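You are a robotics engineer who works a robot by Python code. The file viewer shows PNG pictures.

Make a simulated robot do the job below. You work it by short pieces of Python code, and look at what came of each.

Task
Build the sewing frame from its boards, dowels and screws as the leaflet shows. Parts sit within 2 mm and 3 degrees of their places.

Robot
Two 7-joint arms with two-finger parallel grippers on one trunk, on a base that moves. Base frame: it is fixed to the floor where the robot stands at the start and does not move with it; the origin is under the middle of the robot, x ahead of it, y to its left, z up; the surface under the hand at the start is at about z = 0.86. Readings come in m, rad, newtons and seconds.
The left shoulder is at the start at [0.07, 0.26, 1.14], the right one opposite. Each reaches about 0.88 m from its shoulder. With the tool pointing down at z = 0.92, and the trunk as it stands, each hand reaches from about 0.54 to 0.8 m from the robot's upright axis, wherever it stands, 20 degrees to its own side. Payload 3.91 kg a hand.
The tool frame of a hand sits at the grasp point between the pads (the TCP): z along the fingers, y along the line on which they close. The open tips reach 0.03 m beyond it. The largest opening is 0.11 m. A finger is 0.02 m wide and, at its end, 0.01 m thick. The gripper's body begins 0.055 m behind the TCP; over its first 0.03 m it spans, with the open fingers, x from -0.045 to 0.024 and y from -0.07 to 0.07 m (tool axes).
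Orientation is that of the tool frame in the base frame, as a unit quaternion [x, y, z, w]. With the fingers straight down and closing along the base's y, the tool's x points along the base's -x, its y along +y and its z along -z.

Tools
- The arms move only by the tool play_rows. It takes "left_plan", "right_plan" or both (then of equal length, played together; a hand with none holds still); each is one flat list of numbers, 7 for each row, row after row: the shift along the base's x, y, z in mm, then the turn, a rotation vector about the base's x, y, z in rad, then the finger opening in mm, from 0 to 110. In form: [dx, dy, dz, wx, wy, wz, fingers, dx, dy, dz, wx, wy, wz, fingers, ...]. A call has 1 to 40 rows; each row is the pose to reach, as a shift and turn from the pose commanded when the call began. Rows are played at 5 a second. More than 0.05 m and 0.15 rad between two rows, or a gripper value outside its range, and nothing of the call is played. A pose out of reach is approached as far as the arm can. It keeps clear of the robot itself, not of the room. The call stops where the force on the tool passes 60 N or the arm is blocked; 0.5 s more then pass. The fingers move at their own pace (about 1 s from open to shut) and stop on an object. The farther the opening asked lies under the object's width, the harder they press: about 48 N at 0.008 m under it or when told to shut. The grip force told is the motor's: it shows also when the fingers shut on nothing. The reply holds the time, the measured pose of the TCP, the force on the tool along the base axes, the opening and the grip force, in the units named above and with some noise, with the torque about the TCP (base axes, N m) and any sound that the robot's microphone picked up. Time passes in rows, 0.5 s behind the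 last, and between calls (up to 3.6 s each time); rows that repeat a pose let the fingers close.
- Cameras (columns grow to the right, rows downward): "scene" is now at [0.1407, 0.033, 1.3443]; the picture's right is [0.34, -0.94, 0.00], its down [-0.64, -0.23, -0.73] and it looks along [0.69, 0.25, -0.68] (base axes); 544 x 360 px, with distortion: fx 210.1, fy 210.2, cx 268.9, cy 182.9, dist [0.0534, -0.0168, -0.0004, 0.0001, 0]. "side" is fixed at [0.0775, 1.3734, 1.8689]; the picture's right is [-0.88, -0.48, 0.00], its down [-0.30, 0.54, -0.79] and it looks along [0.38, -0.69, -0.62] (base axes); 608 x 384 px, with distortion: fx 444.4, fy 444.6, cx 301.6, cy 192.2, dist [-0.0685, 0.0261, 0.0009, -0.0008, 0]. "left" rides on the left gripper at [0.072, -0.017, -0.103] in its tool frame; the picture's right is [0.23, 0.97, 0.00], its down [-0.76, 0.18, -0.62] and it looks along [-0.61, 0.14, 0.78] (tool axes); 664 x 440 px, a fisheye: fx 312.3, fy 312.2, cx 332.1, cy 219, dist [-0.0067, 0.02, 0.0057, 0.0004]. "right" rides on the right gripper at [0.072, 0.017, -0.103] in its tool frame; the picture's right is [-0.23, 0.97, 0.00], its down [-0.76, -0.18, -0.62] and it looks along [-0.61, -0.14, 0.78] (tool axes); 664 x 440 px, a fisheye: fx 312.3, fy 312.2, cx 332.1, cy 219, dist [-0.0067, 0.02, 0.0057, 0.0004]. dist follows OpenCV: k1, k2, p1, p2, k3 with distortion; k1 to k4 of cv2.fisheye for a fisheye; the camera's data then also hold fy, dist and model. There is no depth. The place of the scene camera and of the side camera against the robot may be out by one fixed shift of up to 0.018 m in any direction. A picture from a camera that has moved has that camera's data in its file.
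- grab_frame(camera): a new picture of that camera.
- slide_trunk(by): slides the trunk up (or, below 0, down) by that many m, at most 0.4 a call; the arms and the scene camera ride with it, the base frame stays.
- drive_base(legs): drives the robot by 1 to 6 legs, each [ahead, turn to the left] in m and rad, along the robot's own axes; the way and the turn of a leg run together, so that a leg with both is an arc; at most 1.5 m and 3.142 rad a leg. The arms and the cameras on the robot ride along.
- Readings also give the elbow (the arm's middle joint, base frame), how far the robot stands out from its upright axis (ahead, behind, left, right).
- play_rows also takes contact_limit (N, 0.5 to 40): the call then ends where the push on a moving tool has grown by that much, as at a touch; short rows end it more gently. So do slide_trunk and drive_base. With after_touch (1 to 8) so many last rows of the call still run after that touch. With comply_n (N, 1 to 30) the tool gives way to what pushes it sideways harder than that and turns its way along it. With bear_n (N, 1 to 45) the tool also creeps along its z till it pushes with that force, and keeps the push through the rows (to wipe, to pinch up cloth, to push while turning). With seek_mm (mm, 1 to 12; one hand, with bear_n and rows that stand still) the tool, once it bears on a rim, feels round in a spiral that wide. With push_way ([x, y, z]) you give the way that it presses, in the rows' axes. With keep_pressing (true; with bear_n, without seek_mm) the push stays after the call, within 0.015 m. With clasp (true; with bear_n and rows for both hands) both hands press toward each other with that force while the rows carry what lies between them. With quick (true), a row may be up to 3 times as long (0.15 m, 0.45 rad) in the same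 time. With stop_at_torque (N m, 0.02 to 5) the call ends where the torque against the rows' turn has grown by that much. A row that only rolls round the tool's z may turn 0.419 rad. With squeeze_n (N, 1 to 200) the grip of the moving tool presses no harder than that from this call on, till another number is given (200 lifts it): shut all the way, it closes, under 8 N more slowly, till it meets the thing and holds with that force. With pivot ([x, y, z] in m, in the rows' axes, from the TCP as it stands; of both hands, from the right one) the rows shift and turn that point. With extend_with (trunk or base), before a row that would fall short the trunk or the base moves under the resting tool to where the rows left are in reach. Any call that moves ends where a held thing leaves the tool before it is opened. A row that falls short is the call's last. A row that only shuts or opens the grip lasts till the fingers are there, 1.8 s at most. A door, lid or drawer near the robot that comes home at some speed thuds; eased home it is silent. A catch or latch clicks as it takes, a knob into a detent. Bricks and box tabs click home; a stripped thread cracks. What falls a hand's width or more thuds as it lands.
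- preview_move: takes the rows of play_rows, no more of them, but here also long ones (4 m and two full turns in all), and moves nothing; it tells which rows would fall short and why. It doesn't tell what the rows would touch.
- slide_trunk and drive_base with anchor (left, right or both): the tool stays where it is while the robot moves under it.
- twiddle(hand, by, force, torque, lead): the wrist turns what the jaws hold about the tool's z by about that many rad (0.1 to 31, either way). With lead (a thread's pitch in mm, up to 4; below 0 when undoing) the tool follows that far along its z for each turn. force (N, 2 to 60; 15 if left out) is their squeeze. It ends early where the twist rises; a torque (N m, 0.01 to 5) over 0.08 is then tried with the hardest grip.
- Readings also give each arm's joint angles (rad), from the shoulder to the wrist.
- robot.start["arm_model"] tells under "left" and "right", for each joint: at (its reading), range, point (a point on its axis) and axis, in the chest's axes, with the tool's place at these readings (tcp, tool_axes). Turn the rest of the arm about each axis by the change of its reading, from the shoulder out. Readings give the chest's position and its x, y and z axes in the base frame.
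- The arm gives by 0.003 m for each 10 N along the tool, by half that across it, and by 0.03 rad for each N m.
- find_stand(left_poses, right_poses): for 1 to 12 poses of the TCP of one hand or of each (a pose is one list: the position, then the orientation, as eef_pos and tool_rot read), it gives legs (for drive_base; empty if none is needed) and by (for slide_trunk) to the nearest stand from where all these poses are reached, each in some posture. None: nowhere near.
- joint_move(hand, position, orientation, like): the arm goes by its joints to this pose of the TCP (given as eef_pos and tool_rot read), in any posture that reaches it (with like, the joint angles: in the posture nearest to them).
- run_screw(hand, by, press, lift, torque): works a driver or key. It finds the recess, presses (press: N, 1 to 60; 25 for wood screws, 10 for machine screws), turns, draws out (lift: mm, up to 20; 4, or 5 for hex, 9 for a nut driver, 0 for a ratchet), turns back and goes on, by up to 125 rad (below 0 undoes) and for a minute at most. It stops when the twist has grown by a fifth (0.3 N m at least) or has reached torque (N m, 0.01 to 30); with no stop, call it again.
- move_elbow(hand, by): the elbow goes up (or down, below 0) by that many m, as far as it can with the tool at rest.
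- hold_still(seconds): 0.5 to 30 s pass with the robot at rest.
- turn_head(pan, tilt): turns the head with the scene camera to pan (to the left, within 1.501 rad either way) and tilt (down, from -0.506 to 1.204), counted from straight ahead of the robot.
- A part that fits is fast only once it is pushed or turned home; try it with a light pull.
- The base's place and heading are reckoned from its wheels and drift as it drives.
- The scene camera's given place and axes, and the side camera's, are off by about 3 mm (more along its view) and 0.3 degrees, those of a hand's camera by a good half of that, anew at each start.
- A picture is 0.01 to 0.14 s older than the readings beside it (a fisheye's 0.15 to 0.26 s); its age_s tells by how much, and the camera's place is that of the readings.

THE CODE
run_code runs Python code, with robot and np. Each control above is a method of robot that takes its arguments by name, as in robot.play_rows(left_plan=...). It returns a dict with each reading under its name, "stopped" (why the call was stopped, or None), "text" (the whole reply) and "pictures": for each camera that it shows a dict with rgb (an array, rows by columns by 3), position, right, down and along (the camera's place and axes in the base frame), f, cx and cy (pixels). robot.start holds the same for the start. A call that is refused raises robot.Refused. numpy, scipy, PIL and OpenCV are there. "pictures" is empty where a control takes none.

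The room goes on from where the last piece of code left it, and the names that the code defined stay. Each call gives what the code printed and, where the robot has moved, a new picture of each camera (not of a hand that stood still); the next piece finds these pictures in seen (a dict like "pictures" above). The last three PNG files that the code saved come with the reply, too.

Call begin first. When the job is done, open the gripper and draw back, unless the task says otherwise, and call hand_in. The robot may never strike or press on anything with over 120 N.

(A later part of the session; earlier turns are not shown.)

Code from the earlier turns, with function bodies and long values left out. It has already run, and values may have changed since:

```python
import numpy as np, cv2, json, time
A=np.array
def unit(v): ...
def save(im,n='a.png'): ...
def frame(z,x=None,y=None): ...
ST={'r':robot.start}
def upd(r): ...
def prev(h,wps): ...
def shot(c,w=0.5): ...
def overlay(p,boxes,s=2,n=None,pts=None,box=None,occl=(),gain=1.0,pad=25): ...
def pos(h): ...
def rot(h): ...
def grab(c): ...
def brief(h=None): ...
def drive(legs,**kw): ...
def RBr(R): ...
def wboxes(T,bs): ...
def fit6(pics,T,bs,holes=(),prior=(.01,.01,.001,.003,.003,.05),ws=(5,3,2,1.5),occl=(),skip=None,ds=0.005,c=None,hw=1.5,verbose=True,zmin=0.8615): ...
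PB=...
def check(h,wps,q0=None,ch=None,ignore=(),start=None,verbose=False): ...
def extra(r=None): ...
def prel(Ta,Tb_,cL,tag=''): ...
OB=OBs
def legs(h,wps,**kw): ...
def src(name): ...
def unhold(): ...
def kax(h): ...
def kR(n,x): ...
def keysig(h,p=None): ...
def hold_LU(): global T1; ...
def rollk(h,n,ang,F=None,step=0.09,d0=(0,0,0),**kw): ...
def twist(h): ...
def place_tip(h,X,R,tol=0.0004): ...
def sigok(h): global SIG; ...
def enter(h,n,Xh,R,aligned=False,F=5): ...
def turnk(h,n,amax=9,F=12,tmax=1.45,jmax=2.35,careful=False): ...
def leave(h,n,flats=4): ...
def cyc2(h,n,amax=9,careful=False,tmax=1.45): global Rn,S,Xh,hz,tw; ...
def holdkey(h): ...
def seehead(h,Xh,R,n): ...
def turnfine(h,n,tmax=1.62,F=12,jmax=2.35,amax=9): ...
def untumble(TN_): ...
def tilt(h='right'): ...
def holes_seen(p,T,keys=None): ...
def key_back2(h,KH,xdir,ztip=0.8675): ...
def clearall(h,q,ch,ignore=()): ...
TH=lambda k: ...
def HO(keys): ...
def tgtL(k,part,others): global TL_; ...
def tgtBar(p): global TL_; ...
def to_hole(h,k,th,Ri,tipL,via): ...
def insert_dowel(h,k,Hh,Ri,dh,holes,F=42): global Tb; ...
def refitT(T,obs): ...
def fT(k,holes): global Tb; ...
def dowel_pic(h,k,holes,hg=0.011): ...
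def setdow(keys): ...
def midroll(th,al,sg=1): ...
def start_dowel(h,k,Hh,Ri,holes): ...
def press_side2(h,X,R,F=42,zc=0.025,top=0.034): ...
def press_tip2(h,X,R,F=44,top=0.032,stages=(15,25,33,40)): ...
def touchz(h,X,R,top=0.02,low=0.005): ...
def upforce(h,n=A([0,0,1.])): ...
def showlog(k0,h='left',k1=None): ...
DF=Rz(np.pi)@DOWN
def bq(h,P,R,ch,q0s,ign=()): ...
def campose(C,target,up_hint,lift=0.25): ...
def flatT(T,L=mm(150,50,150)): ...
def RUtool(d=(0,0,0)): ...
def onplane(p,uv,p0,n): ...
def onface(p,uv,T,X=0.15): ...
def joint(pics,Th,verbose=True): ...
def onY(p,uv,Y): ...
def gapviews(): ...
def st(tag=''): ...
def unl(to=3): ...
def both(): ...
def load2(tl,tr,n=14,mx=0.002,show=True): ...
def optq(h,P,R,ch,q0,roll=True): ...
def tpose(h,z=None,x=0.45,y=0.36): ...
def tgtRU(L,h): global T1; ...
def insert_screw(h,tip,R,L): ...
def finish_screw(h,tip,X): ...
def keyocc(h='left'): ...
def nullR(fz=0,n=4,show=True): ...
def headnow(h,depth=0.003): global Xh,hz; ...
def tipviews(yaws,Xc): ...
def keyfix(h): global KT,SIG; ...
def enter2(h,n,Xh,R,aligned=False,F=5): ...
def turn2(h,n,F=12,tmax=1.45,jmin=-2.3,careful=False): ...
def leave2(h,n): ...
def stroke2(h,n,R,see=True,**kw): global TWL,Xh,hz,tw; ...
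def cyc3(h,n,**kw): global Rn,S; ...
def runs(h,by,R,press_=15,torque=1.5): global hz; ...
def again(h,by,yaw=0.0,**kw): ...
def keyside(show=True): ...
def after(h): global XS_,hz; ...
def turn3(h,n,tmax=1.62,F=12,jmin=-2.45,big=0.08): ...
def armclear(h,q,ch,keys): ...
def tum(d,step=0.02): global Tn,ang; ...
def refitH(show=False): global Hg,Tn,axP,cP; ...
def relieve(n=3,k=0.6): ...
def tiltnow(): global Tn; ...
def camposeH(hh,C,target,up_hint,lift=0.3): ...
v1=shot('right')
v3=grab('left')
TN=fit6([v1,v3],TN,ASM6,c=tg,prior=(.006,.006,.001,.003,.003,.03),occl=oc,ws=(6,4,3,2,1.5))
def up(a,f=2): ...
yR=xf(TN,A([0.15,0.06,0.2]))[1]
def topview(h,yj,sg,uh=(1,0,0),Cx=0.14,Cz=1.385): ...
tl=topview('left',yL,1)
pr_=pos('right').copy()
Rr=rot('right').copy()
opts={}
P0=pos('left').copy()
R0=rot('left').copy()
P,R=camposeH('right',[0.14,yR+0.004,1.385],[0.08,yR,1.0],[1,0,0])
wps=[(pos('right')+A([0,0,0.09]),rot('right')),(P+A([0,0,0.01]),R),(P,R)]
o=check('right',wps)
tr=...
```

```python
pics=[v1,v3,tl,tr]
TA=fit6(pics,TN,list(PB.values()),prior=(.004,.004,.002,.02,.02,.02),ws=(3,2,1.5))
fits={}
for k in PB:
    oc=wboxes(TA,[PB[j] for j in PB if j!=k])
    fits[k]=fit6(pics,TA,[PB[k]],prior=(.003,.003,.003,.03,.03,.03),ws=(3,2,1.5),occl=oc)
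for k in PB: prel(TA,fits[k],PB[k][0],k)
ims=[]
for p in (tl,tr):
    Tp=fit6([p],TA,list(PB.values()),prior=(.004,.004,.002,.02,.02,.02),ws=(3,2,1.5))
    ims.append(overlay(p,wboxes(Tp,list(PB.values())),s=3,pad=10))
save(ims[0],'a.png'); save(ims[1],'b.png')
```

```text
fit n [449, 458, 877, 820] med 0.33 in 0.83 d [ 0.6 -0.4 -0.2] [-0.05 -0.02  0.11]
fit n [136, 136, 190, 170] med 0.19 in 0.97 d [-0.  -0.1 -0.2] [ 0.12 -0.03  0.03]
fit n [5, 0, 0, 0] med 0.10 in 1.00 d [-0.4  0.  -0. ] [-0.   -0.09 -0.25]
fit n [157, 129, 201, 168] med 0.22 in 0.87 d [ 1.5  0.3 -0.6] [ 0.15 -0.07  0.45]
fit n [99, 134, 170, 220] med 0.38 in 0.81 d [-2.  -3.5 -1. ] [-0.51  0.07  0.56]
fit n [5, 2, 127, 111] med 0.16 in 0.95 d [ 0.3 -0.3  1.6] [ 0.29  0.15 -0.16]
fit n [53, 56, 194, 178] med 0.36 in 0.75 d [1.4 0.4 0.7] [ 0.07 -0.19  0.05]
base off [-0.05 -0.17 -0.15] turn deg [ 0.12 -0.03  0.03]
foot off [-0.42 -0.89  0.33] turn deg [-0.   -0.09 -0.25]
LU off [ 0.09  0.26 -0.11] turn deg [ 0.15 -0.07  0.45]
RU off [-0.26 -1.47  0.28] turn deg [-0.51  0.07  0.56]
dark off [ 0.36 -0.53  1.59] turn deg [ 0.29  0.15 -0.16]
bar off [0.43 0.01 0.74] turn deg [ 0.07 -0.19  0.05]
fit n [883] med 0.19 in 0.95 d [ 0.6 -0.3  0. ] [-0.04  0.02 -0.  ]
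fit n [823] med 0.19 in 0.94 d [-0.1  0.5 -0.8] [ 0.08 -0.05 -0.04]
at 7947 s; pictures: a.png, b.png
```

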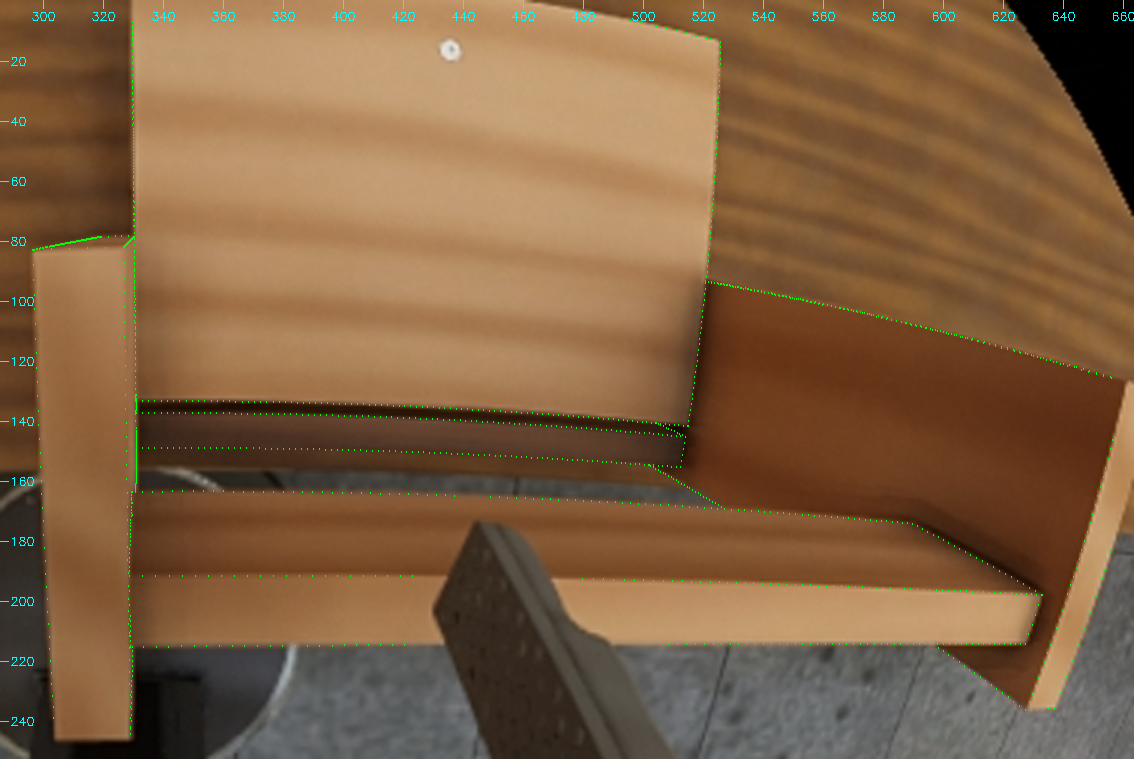

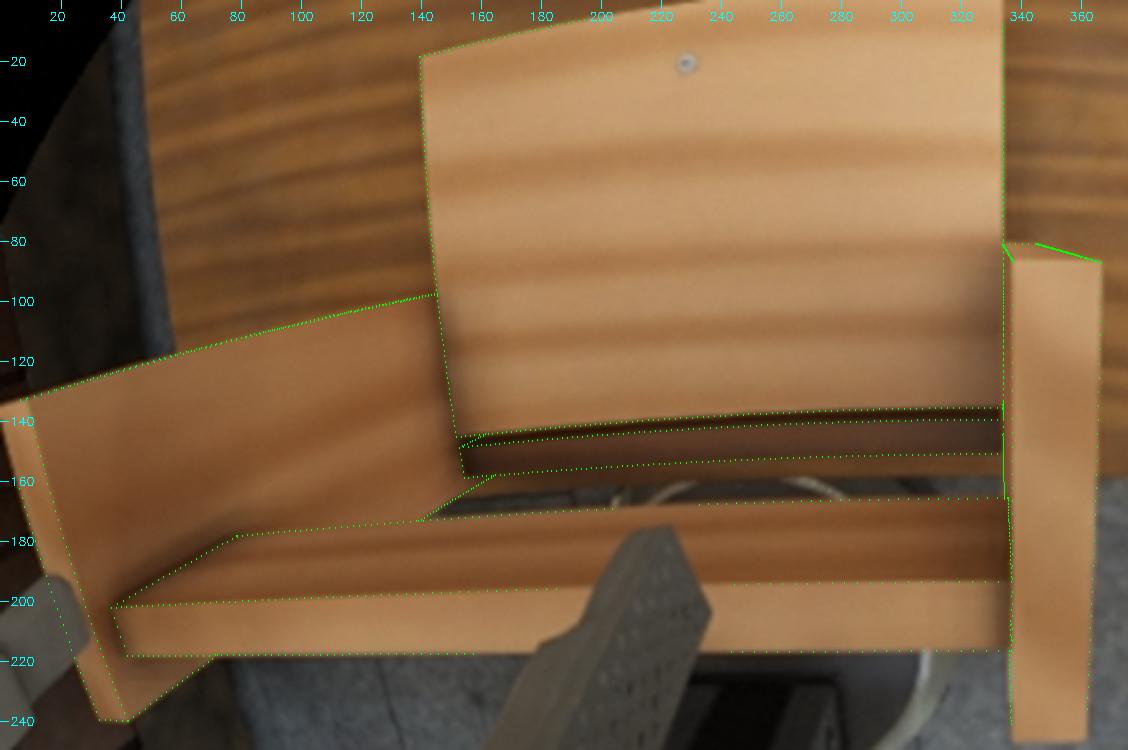

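```python
for h in ('left','right'):
    wps=[(pos(h)+A([-0.01,0.02 if h=='left' else -0.02,0.05]),rot(h))]
    o=check(h,wps); print(h,o)
    if o['clear']>0.08 and o['err']<0.005: legs(h,wps)
brief()
print(ST['r']['text'][-900:])
try:
    print({k:np.round(v,2).tolist() if not isinstance(v,tuple) else [np.round(x,2).tolist() for x in v] for k,v in OB.items()})
except Exception as e: print(OB)
```

```text
left {'clear': 0.137, 'part': 'body', 'what': 'LU', 'err': 0.0, 'elbow': 1.592, 'q': array([ 2.44, -0.03, -1.86,  1.73, -1.15,  0.59, -0.03]), 'tight': []}
right {'clear': 0.139, 'part': 'body', 'what': 'RU', 'err': 0.0, 'elbow': 1.551, 'q': array([ 2.62,  0.81, -2.17,  2.07, -1.36,  0.49, -0.65]), 'tight': []}
left p [ 0.078  -0.2716  1.3158] z [ 0.219  0.009 -0.976] x [ 0.95  -0.232  0.211] gap 0.1103 0.0 F [1.1 0.7 0.7] T [ 0.01 -0.    0.  ] j [ 2.44 -0.04 -1.86  1.73 -1.16  0.59 -0.03]
right p [ 0.0826 -0.6073  1.3186] z [ 0.223 -0.001 -0.975] x [0.948 0.233 0.217] gap 0.11 0.2 F [ 0.5 -0.4  0.1] T [ 0.01 -0.02 -0.05] j [ 2.61  0.82 -2.15  2.06 -1.37  0.48 -0.65]
eft_wrist_torque: [0.01, 0.0, 0.0]
left_finger_gap: 0.1103
left_grasp_force: 0.0
left_joint angles: [2.435, -0.037, -1.857, 1.726, -1.162, 0.59, -0.028]
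left_elbow: [0.0507, 0.6942, 1.6083]
right_eef_pos: [0.2334, 0.1397, 1.3186]
right_tool_rot: [0.983, 0.149, 0.112, 0.01]
right_force: [0.5, -0.4, 0.1]
right_wrist_torque: [0.01, -0.02, -0.05]
right_finger_gap: 0.11
right_grasp_force: 0.2
right_joint angles: [2.609, 0.817, -2.154, 2.065, -1.372, 0.485, -0.654]
right_elbow: [0.014, -0.0445, 1.559]
right joints allow a turn about the tool's z of: [3.665, -2.269]
trunk travel left (down, up): [-0.838, 0.102]
robot x, y, heading: [-0.2525, 0.4537, 0.082]
stands out: [0.533, 0.284, 0.323, 0.597]
chest position: [-0.2513, 0.4526, 1.3272]
chest axes: [[0.9967, 0.0807, -0.0001], [-0.0807, 0.9967, 0.0003], [0.0001, -0.0003, 1.0]]
head pan, tilt: [0.099, 0.752]
stops so far: 5, the hardest at 113 N
{'table': [(array([ 0.675, -1.5  ,  0.81 ]), array([[1., 0., 0.],
       [0., 1., 0.],
       [0., 0., 1.]]), array([0.675, 1.5  , 0.05 ]))], 'block': [(array([ 0.4195, -0.566 ,  0.895 ]), array([[1., 0., 0.],
       [0., 1., 0.],
       [0., 0., 1.]]), array([0.0955, 0.036 , 0.035 ]))], 'red': [(array([ 0.372 , -0.5615,  0.995 ]), array([[1., 0., 0.],
       [0., 1., 0.],
       [0., 0., 1.]]), array([0.018 , 0.0185, 0.065 ]))], 'leaflet': [(array([ 0.4712, -0.8517,  0.9999]), array([[-0.1959,  0.5091, -0.8381],
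       [-0.9806, -0.1017,  0.1675],
       [ 0.    ,  0.8547,  0.5192]]), array([0.22 , 0.165, 0.01 ])), (array([ 0.505, -0.85 ,  0.905]), array([[1., 0., 0.],
       [0., 1., 0.],
       [0., 0., 1.]]), array([0.105, 0.15 , 0.045])), (array([ 0.505, -0.86 ,  1.025]), array([[1., 0., 0.],
       [0., 1., 0.],
       [0., 0., 1.]]), array([0.055, 0.14 , 0.075])), (array([ 0.485 , -0.86  ,  0.8625]), array([[1., 0., 0.],
       [0., 1., 0.],
       [0., 0., 1.]]), array([0.135 , 0.22  , 0.0025]))], 'stand': [(array([ 0.84, -0.73,  0.89]), array([[1., 0., 0.],
       [0., 1., 0.],
       [0., 0., 1.]]), array([0.16, 0.32, 0.03])), (array([ 0.865, -0.74 ,  0.96 ]), array([[1., 0., 0.],
       [0., 1., 0.],
       [0., 0., 1.]]), array([0.135, 0.31 , 0.04 ])), (array([ 0.89, -0.74,  1.1 ]), array([[1., 0., 0.],
       [0., 1., 0.],
       [0., 0., 1.]]), array([0.11, 0.31, 0.1 ]))], 'rack': [(array([ 0.235, -1.655,  0.99 ]), array([[1., 0., 0.],
       [0., 1., 0.],
       [0., 0., 1.]]), array([0.185, 0.195, 0.13 ]))], 'base': [(array([ 0.1605, -0.4383,  0.9218]), array([[ 0.008 ,  1.    , -0.0036],
       [-1.    ,  0.008 , -0.0012],
       [-0.0012,  0.0036,  1.    ]]), array([0.15 , 0.105, 0.009]))], 'foot': [(array([ 0.2347, -0.4377,  0.8871]), array([[ 0.008 ,  1.    , -0.0036],
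       [-1.    ,  0.008 , -0.0012],
       [-0.0012,  0.0036,  1.    ]]), array([0.13 , 0.009, 0.026]))], 'LU': [(array([ 0.0779, -0.2801,  1.0257]), array([[ 0.008 ,  1.    , -0.0036],
       [-1.    ,  0.008 , -0.0012],
       [-0.0012,  0.0036,  1.    ]]), array([0.009, 0.056, 0.165]))], 'dark': [(array([ 0.0406, -0.4393,  0.895 ]), array([[ 0.008 ,  1.    , -0.0036],
       [-1.    ,  0.008 , -0.0012],
       [-0.0012,  0.0036,  1.    ]]), array([0.15  , 0.0088, 0.0344]))], 'bar': [(array([ 0.0515, -0.4395,  1.1454]), array([[ 0.008 ,  1.    , -0.0036],
       [-1.    ,  0.008 , -0.0012],
       [-0.0012,  0.0036,  1.    ]]), array([0.15 , 0.009, 0.035]))], 'RU': [(array([ 0.0804, -0.5981,  1.0254]), array([[ 0.008 ,  1.    , -0.0036],
       [-1.    ,  0.008 , -0.0012],
       [-0.0012,  0.0036,  1.    ]]), array([0.009, 0.056, 0.165]))], 'key': [(array([ 0.46  , -0.565 ,  0.9635]), array([[1., 0., 0.],
       [0., 1., 0.],
       [0., 0., 1.]]), array([0.014 , 0.04  , 0.0335]))]}
at 7949 s; pictures: scene, right, left, side
```

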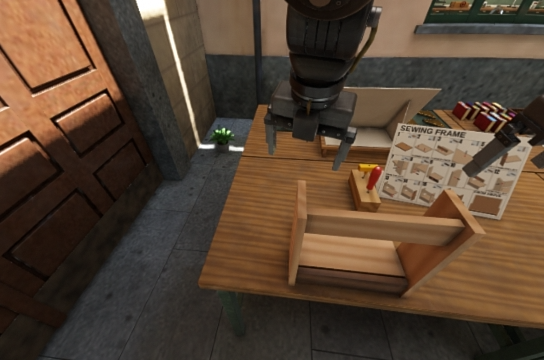

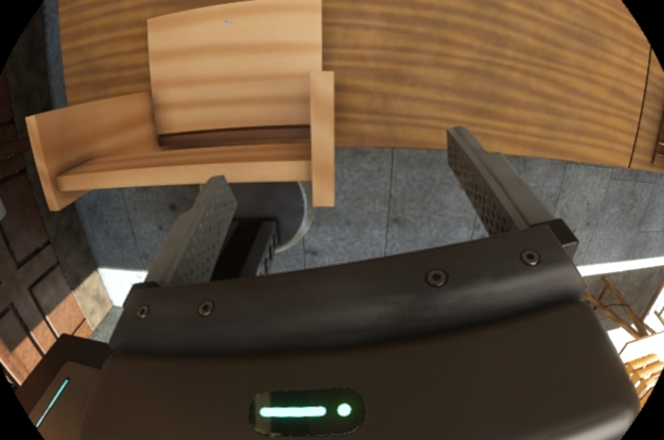

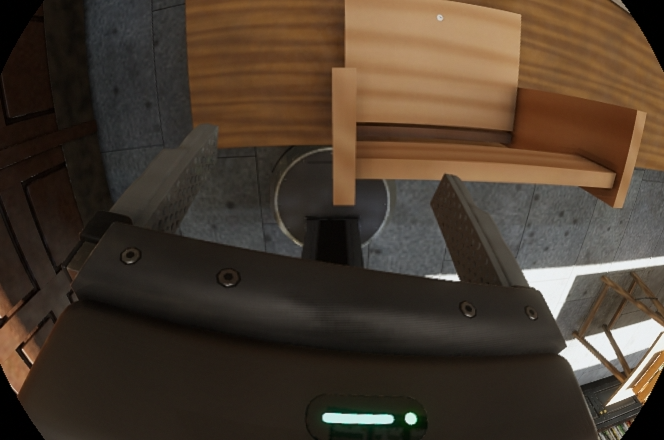

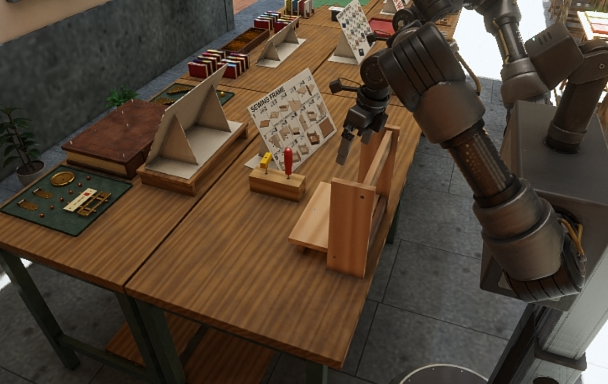

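```python
drive([[-0.2,0]],contact_limit=10)
r=upd(robot.hold_still(seconds=3)); brief(); extra()
s1=grab('scene'); s2=grab('side')
save(up(s1['rgb']),'a.png'); save(up(s2['rgb']),'b.png')
```

```text
stand [-0.5816 -0.2672  0.0156  1.3272] None
left p [-0.1217 -0.2766  1.3175] z [ 0.216  0.01  -0.976] x [ 0.951 -0.23   0.208] gap 0.1103 0.1 F [-0.   0.   0.2] T [ 0.01  0.01 -0.04] j [ 2.44 -0.04 -1.86  1.73 -1.16  0.59 -0.03]
right p [-0.1168 -0.6112  1.3174] z [ 0.221 -0.002 -0.975] x [0.949 0.23  0.215] gap 0.11 0.1 F [ 0.1 -0.1  0. ] T [-0.   -0.01  0.02] j [ 2.61  0.82 -2.15  2.06 -1.37  0.48 -0.66]
at 7956 s; pictures: scene, right, left, side, a.png, b.png
```

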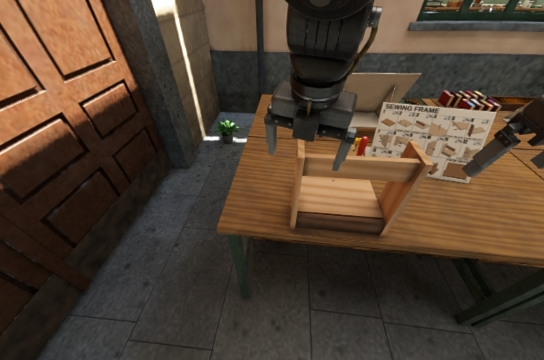

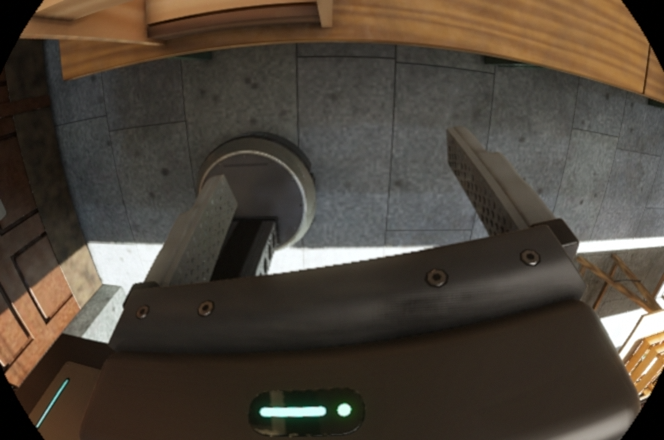

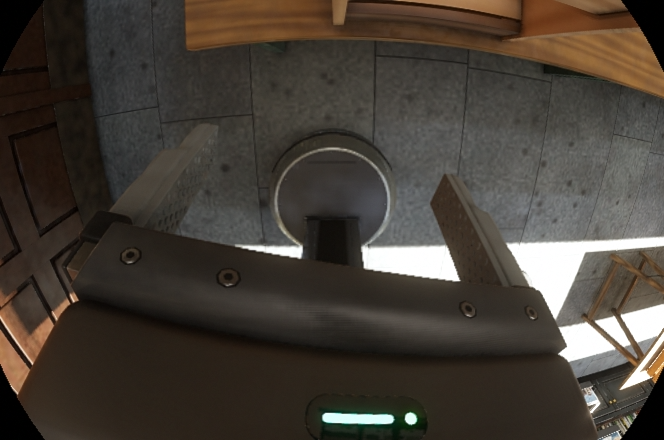

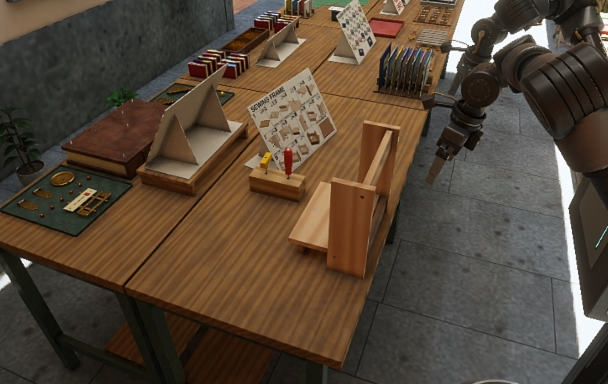

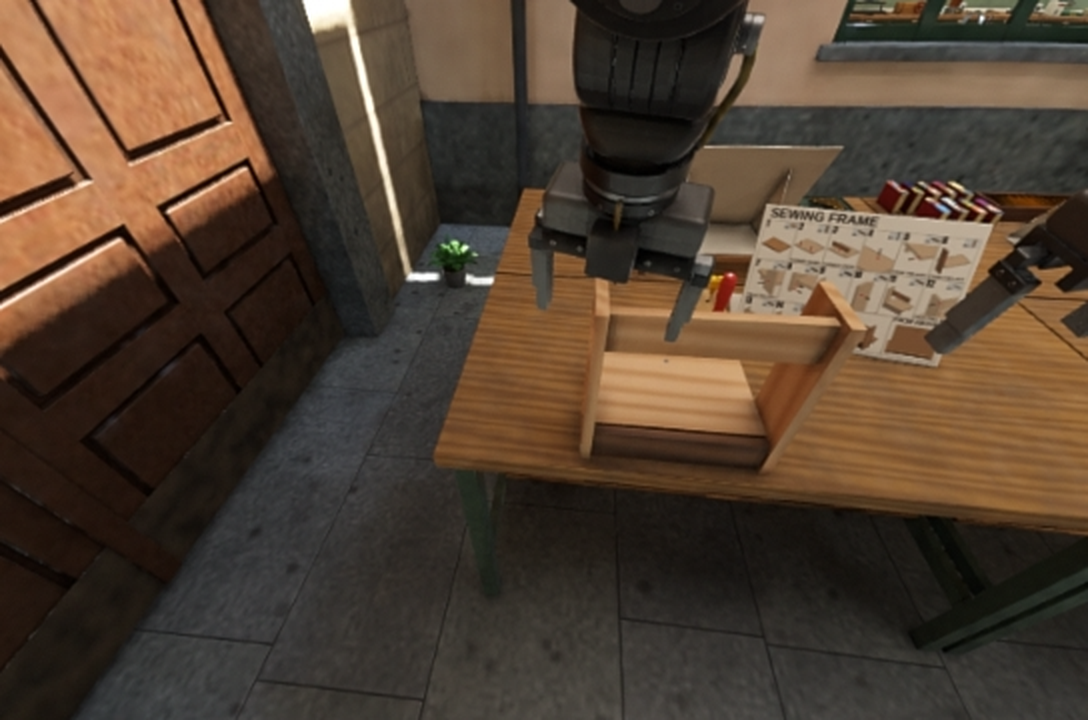

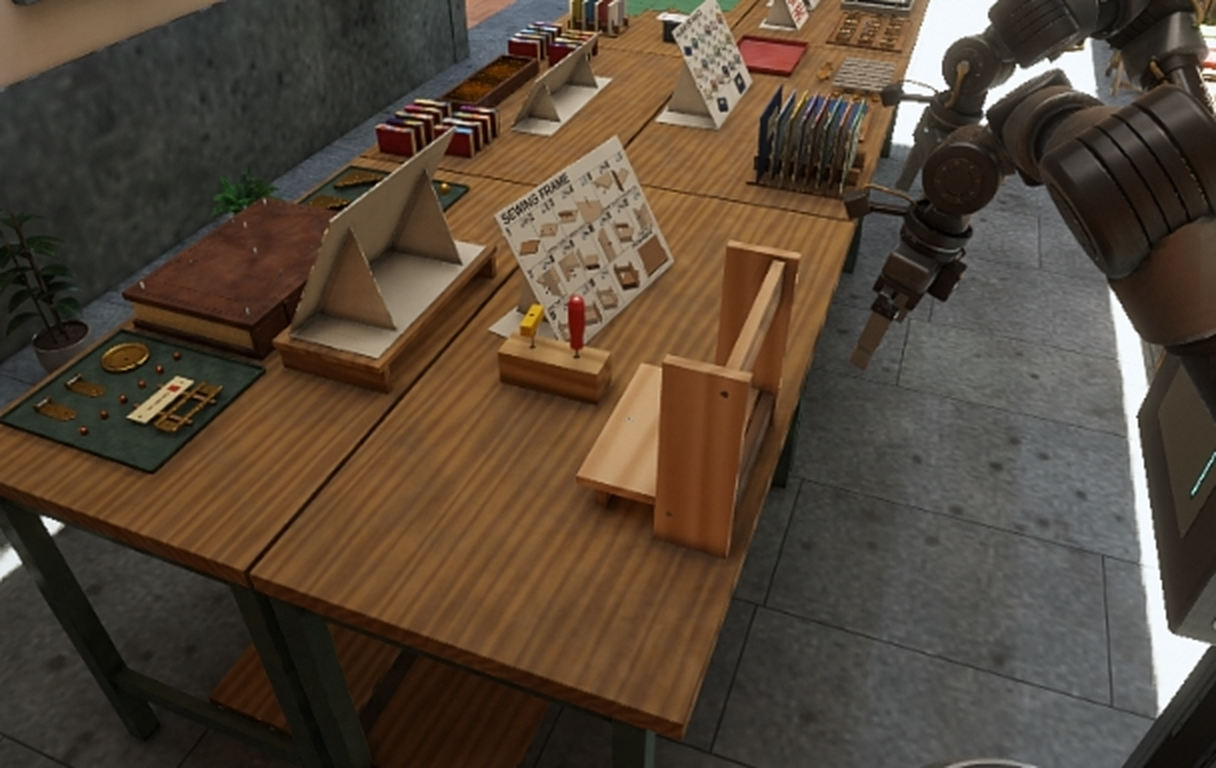

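Request:
hand_in()

```text
Handed in.
```

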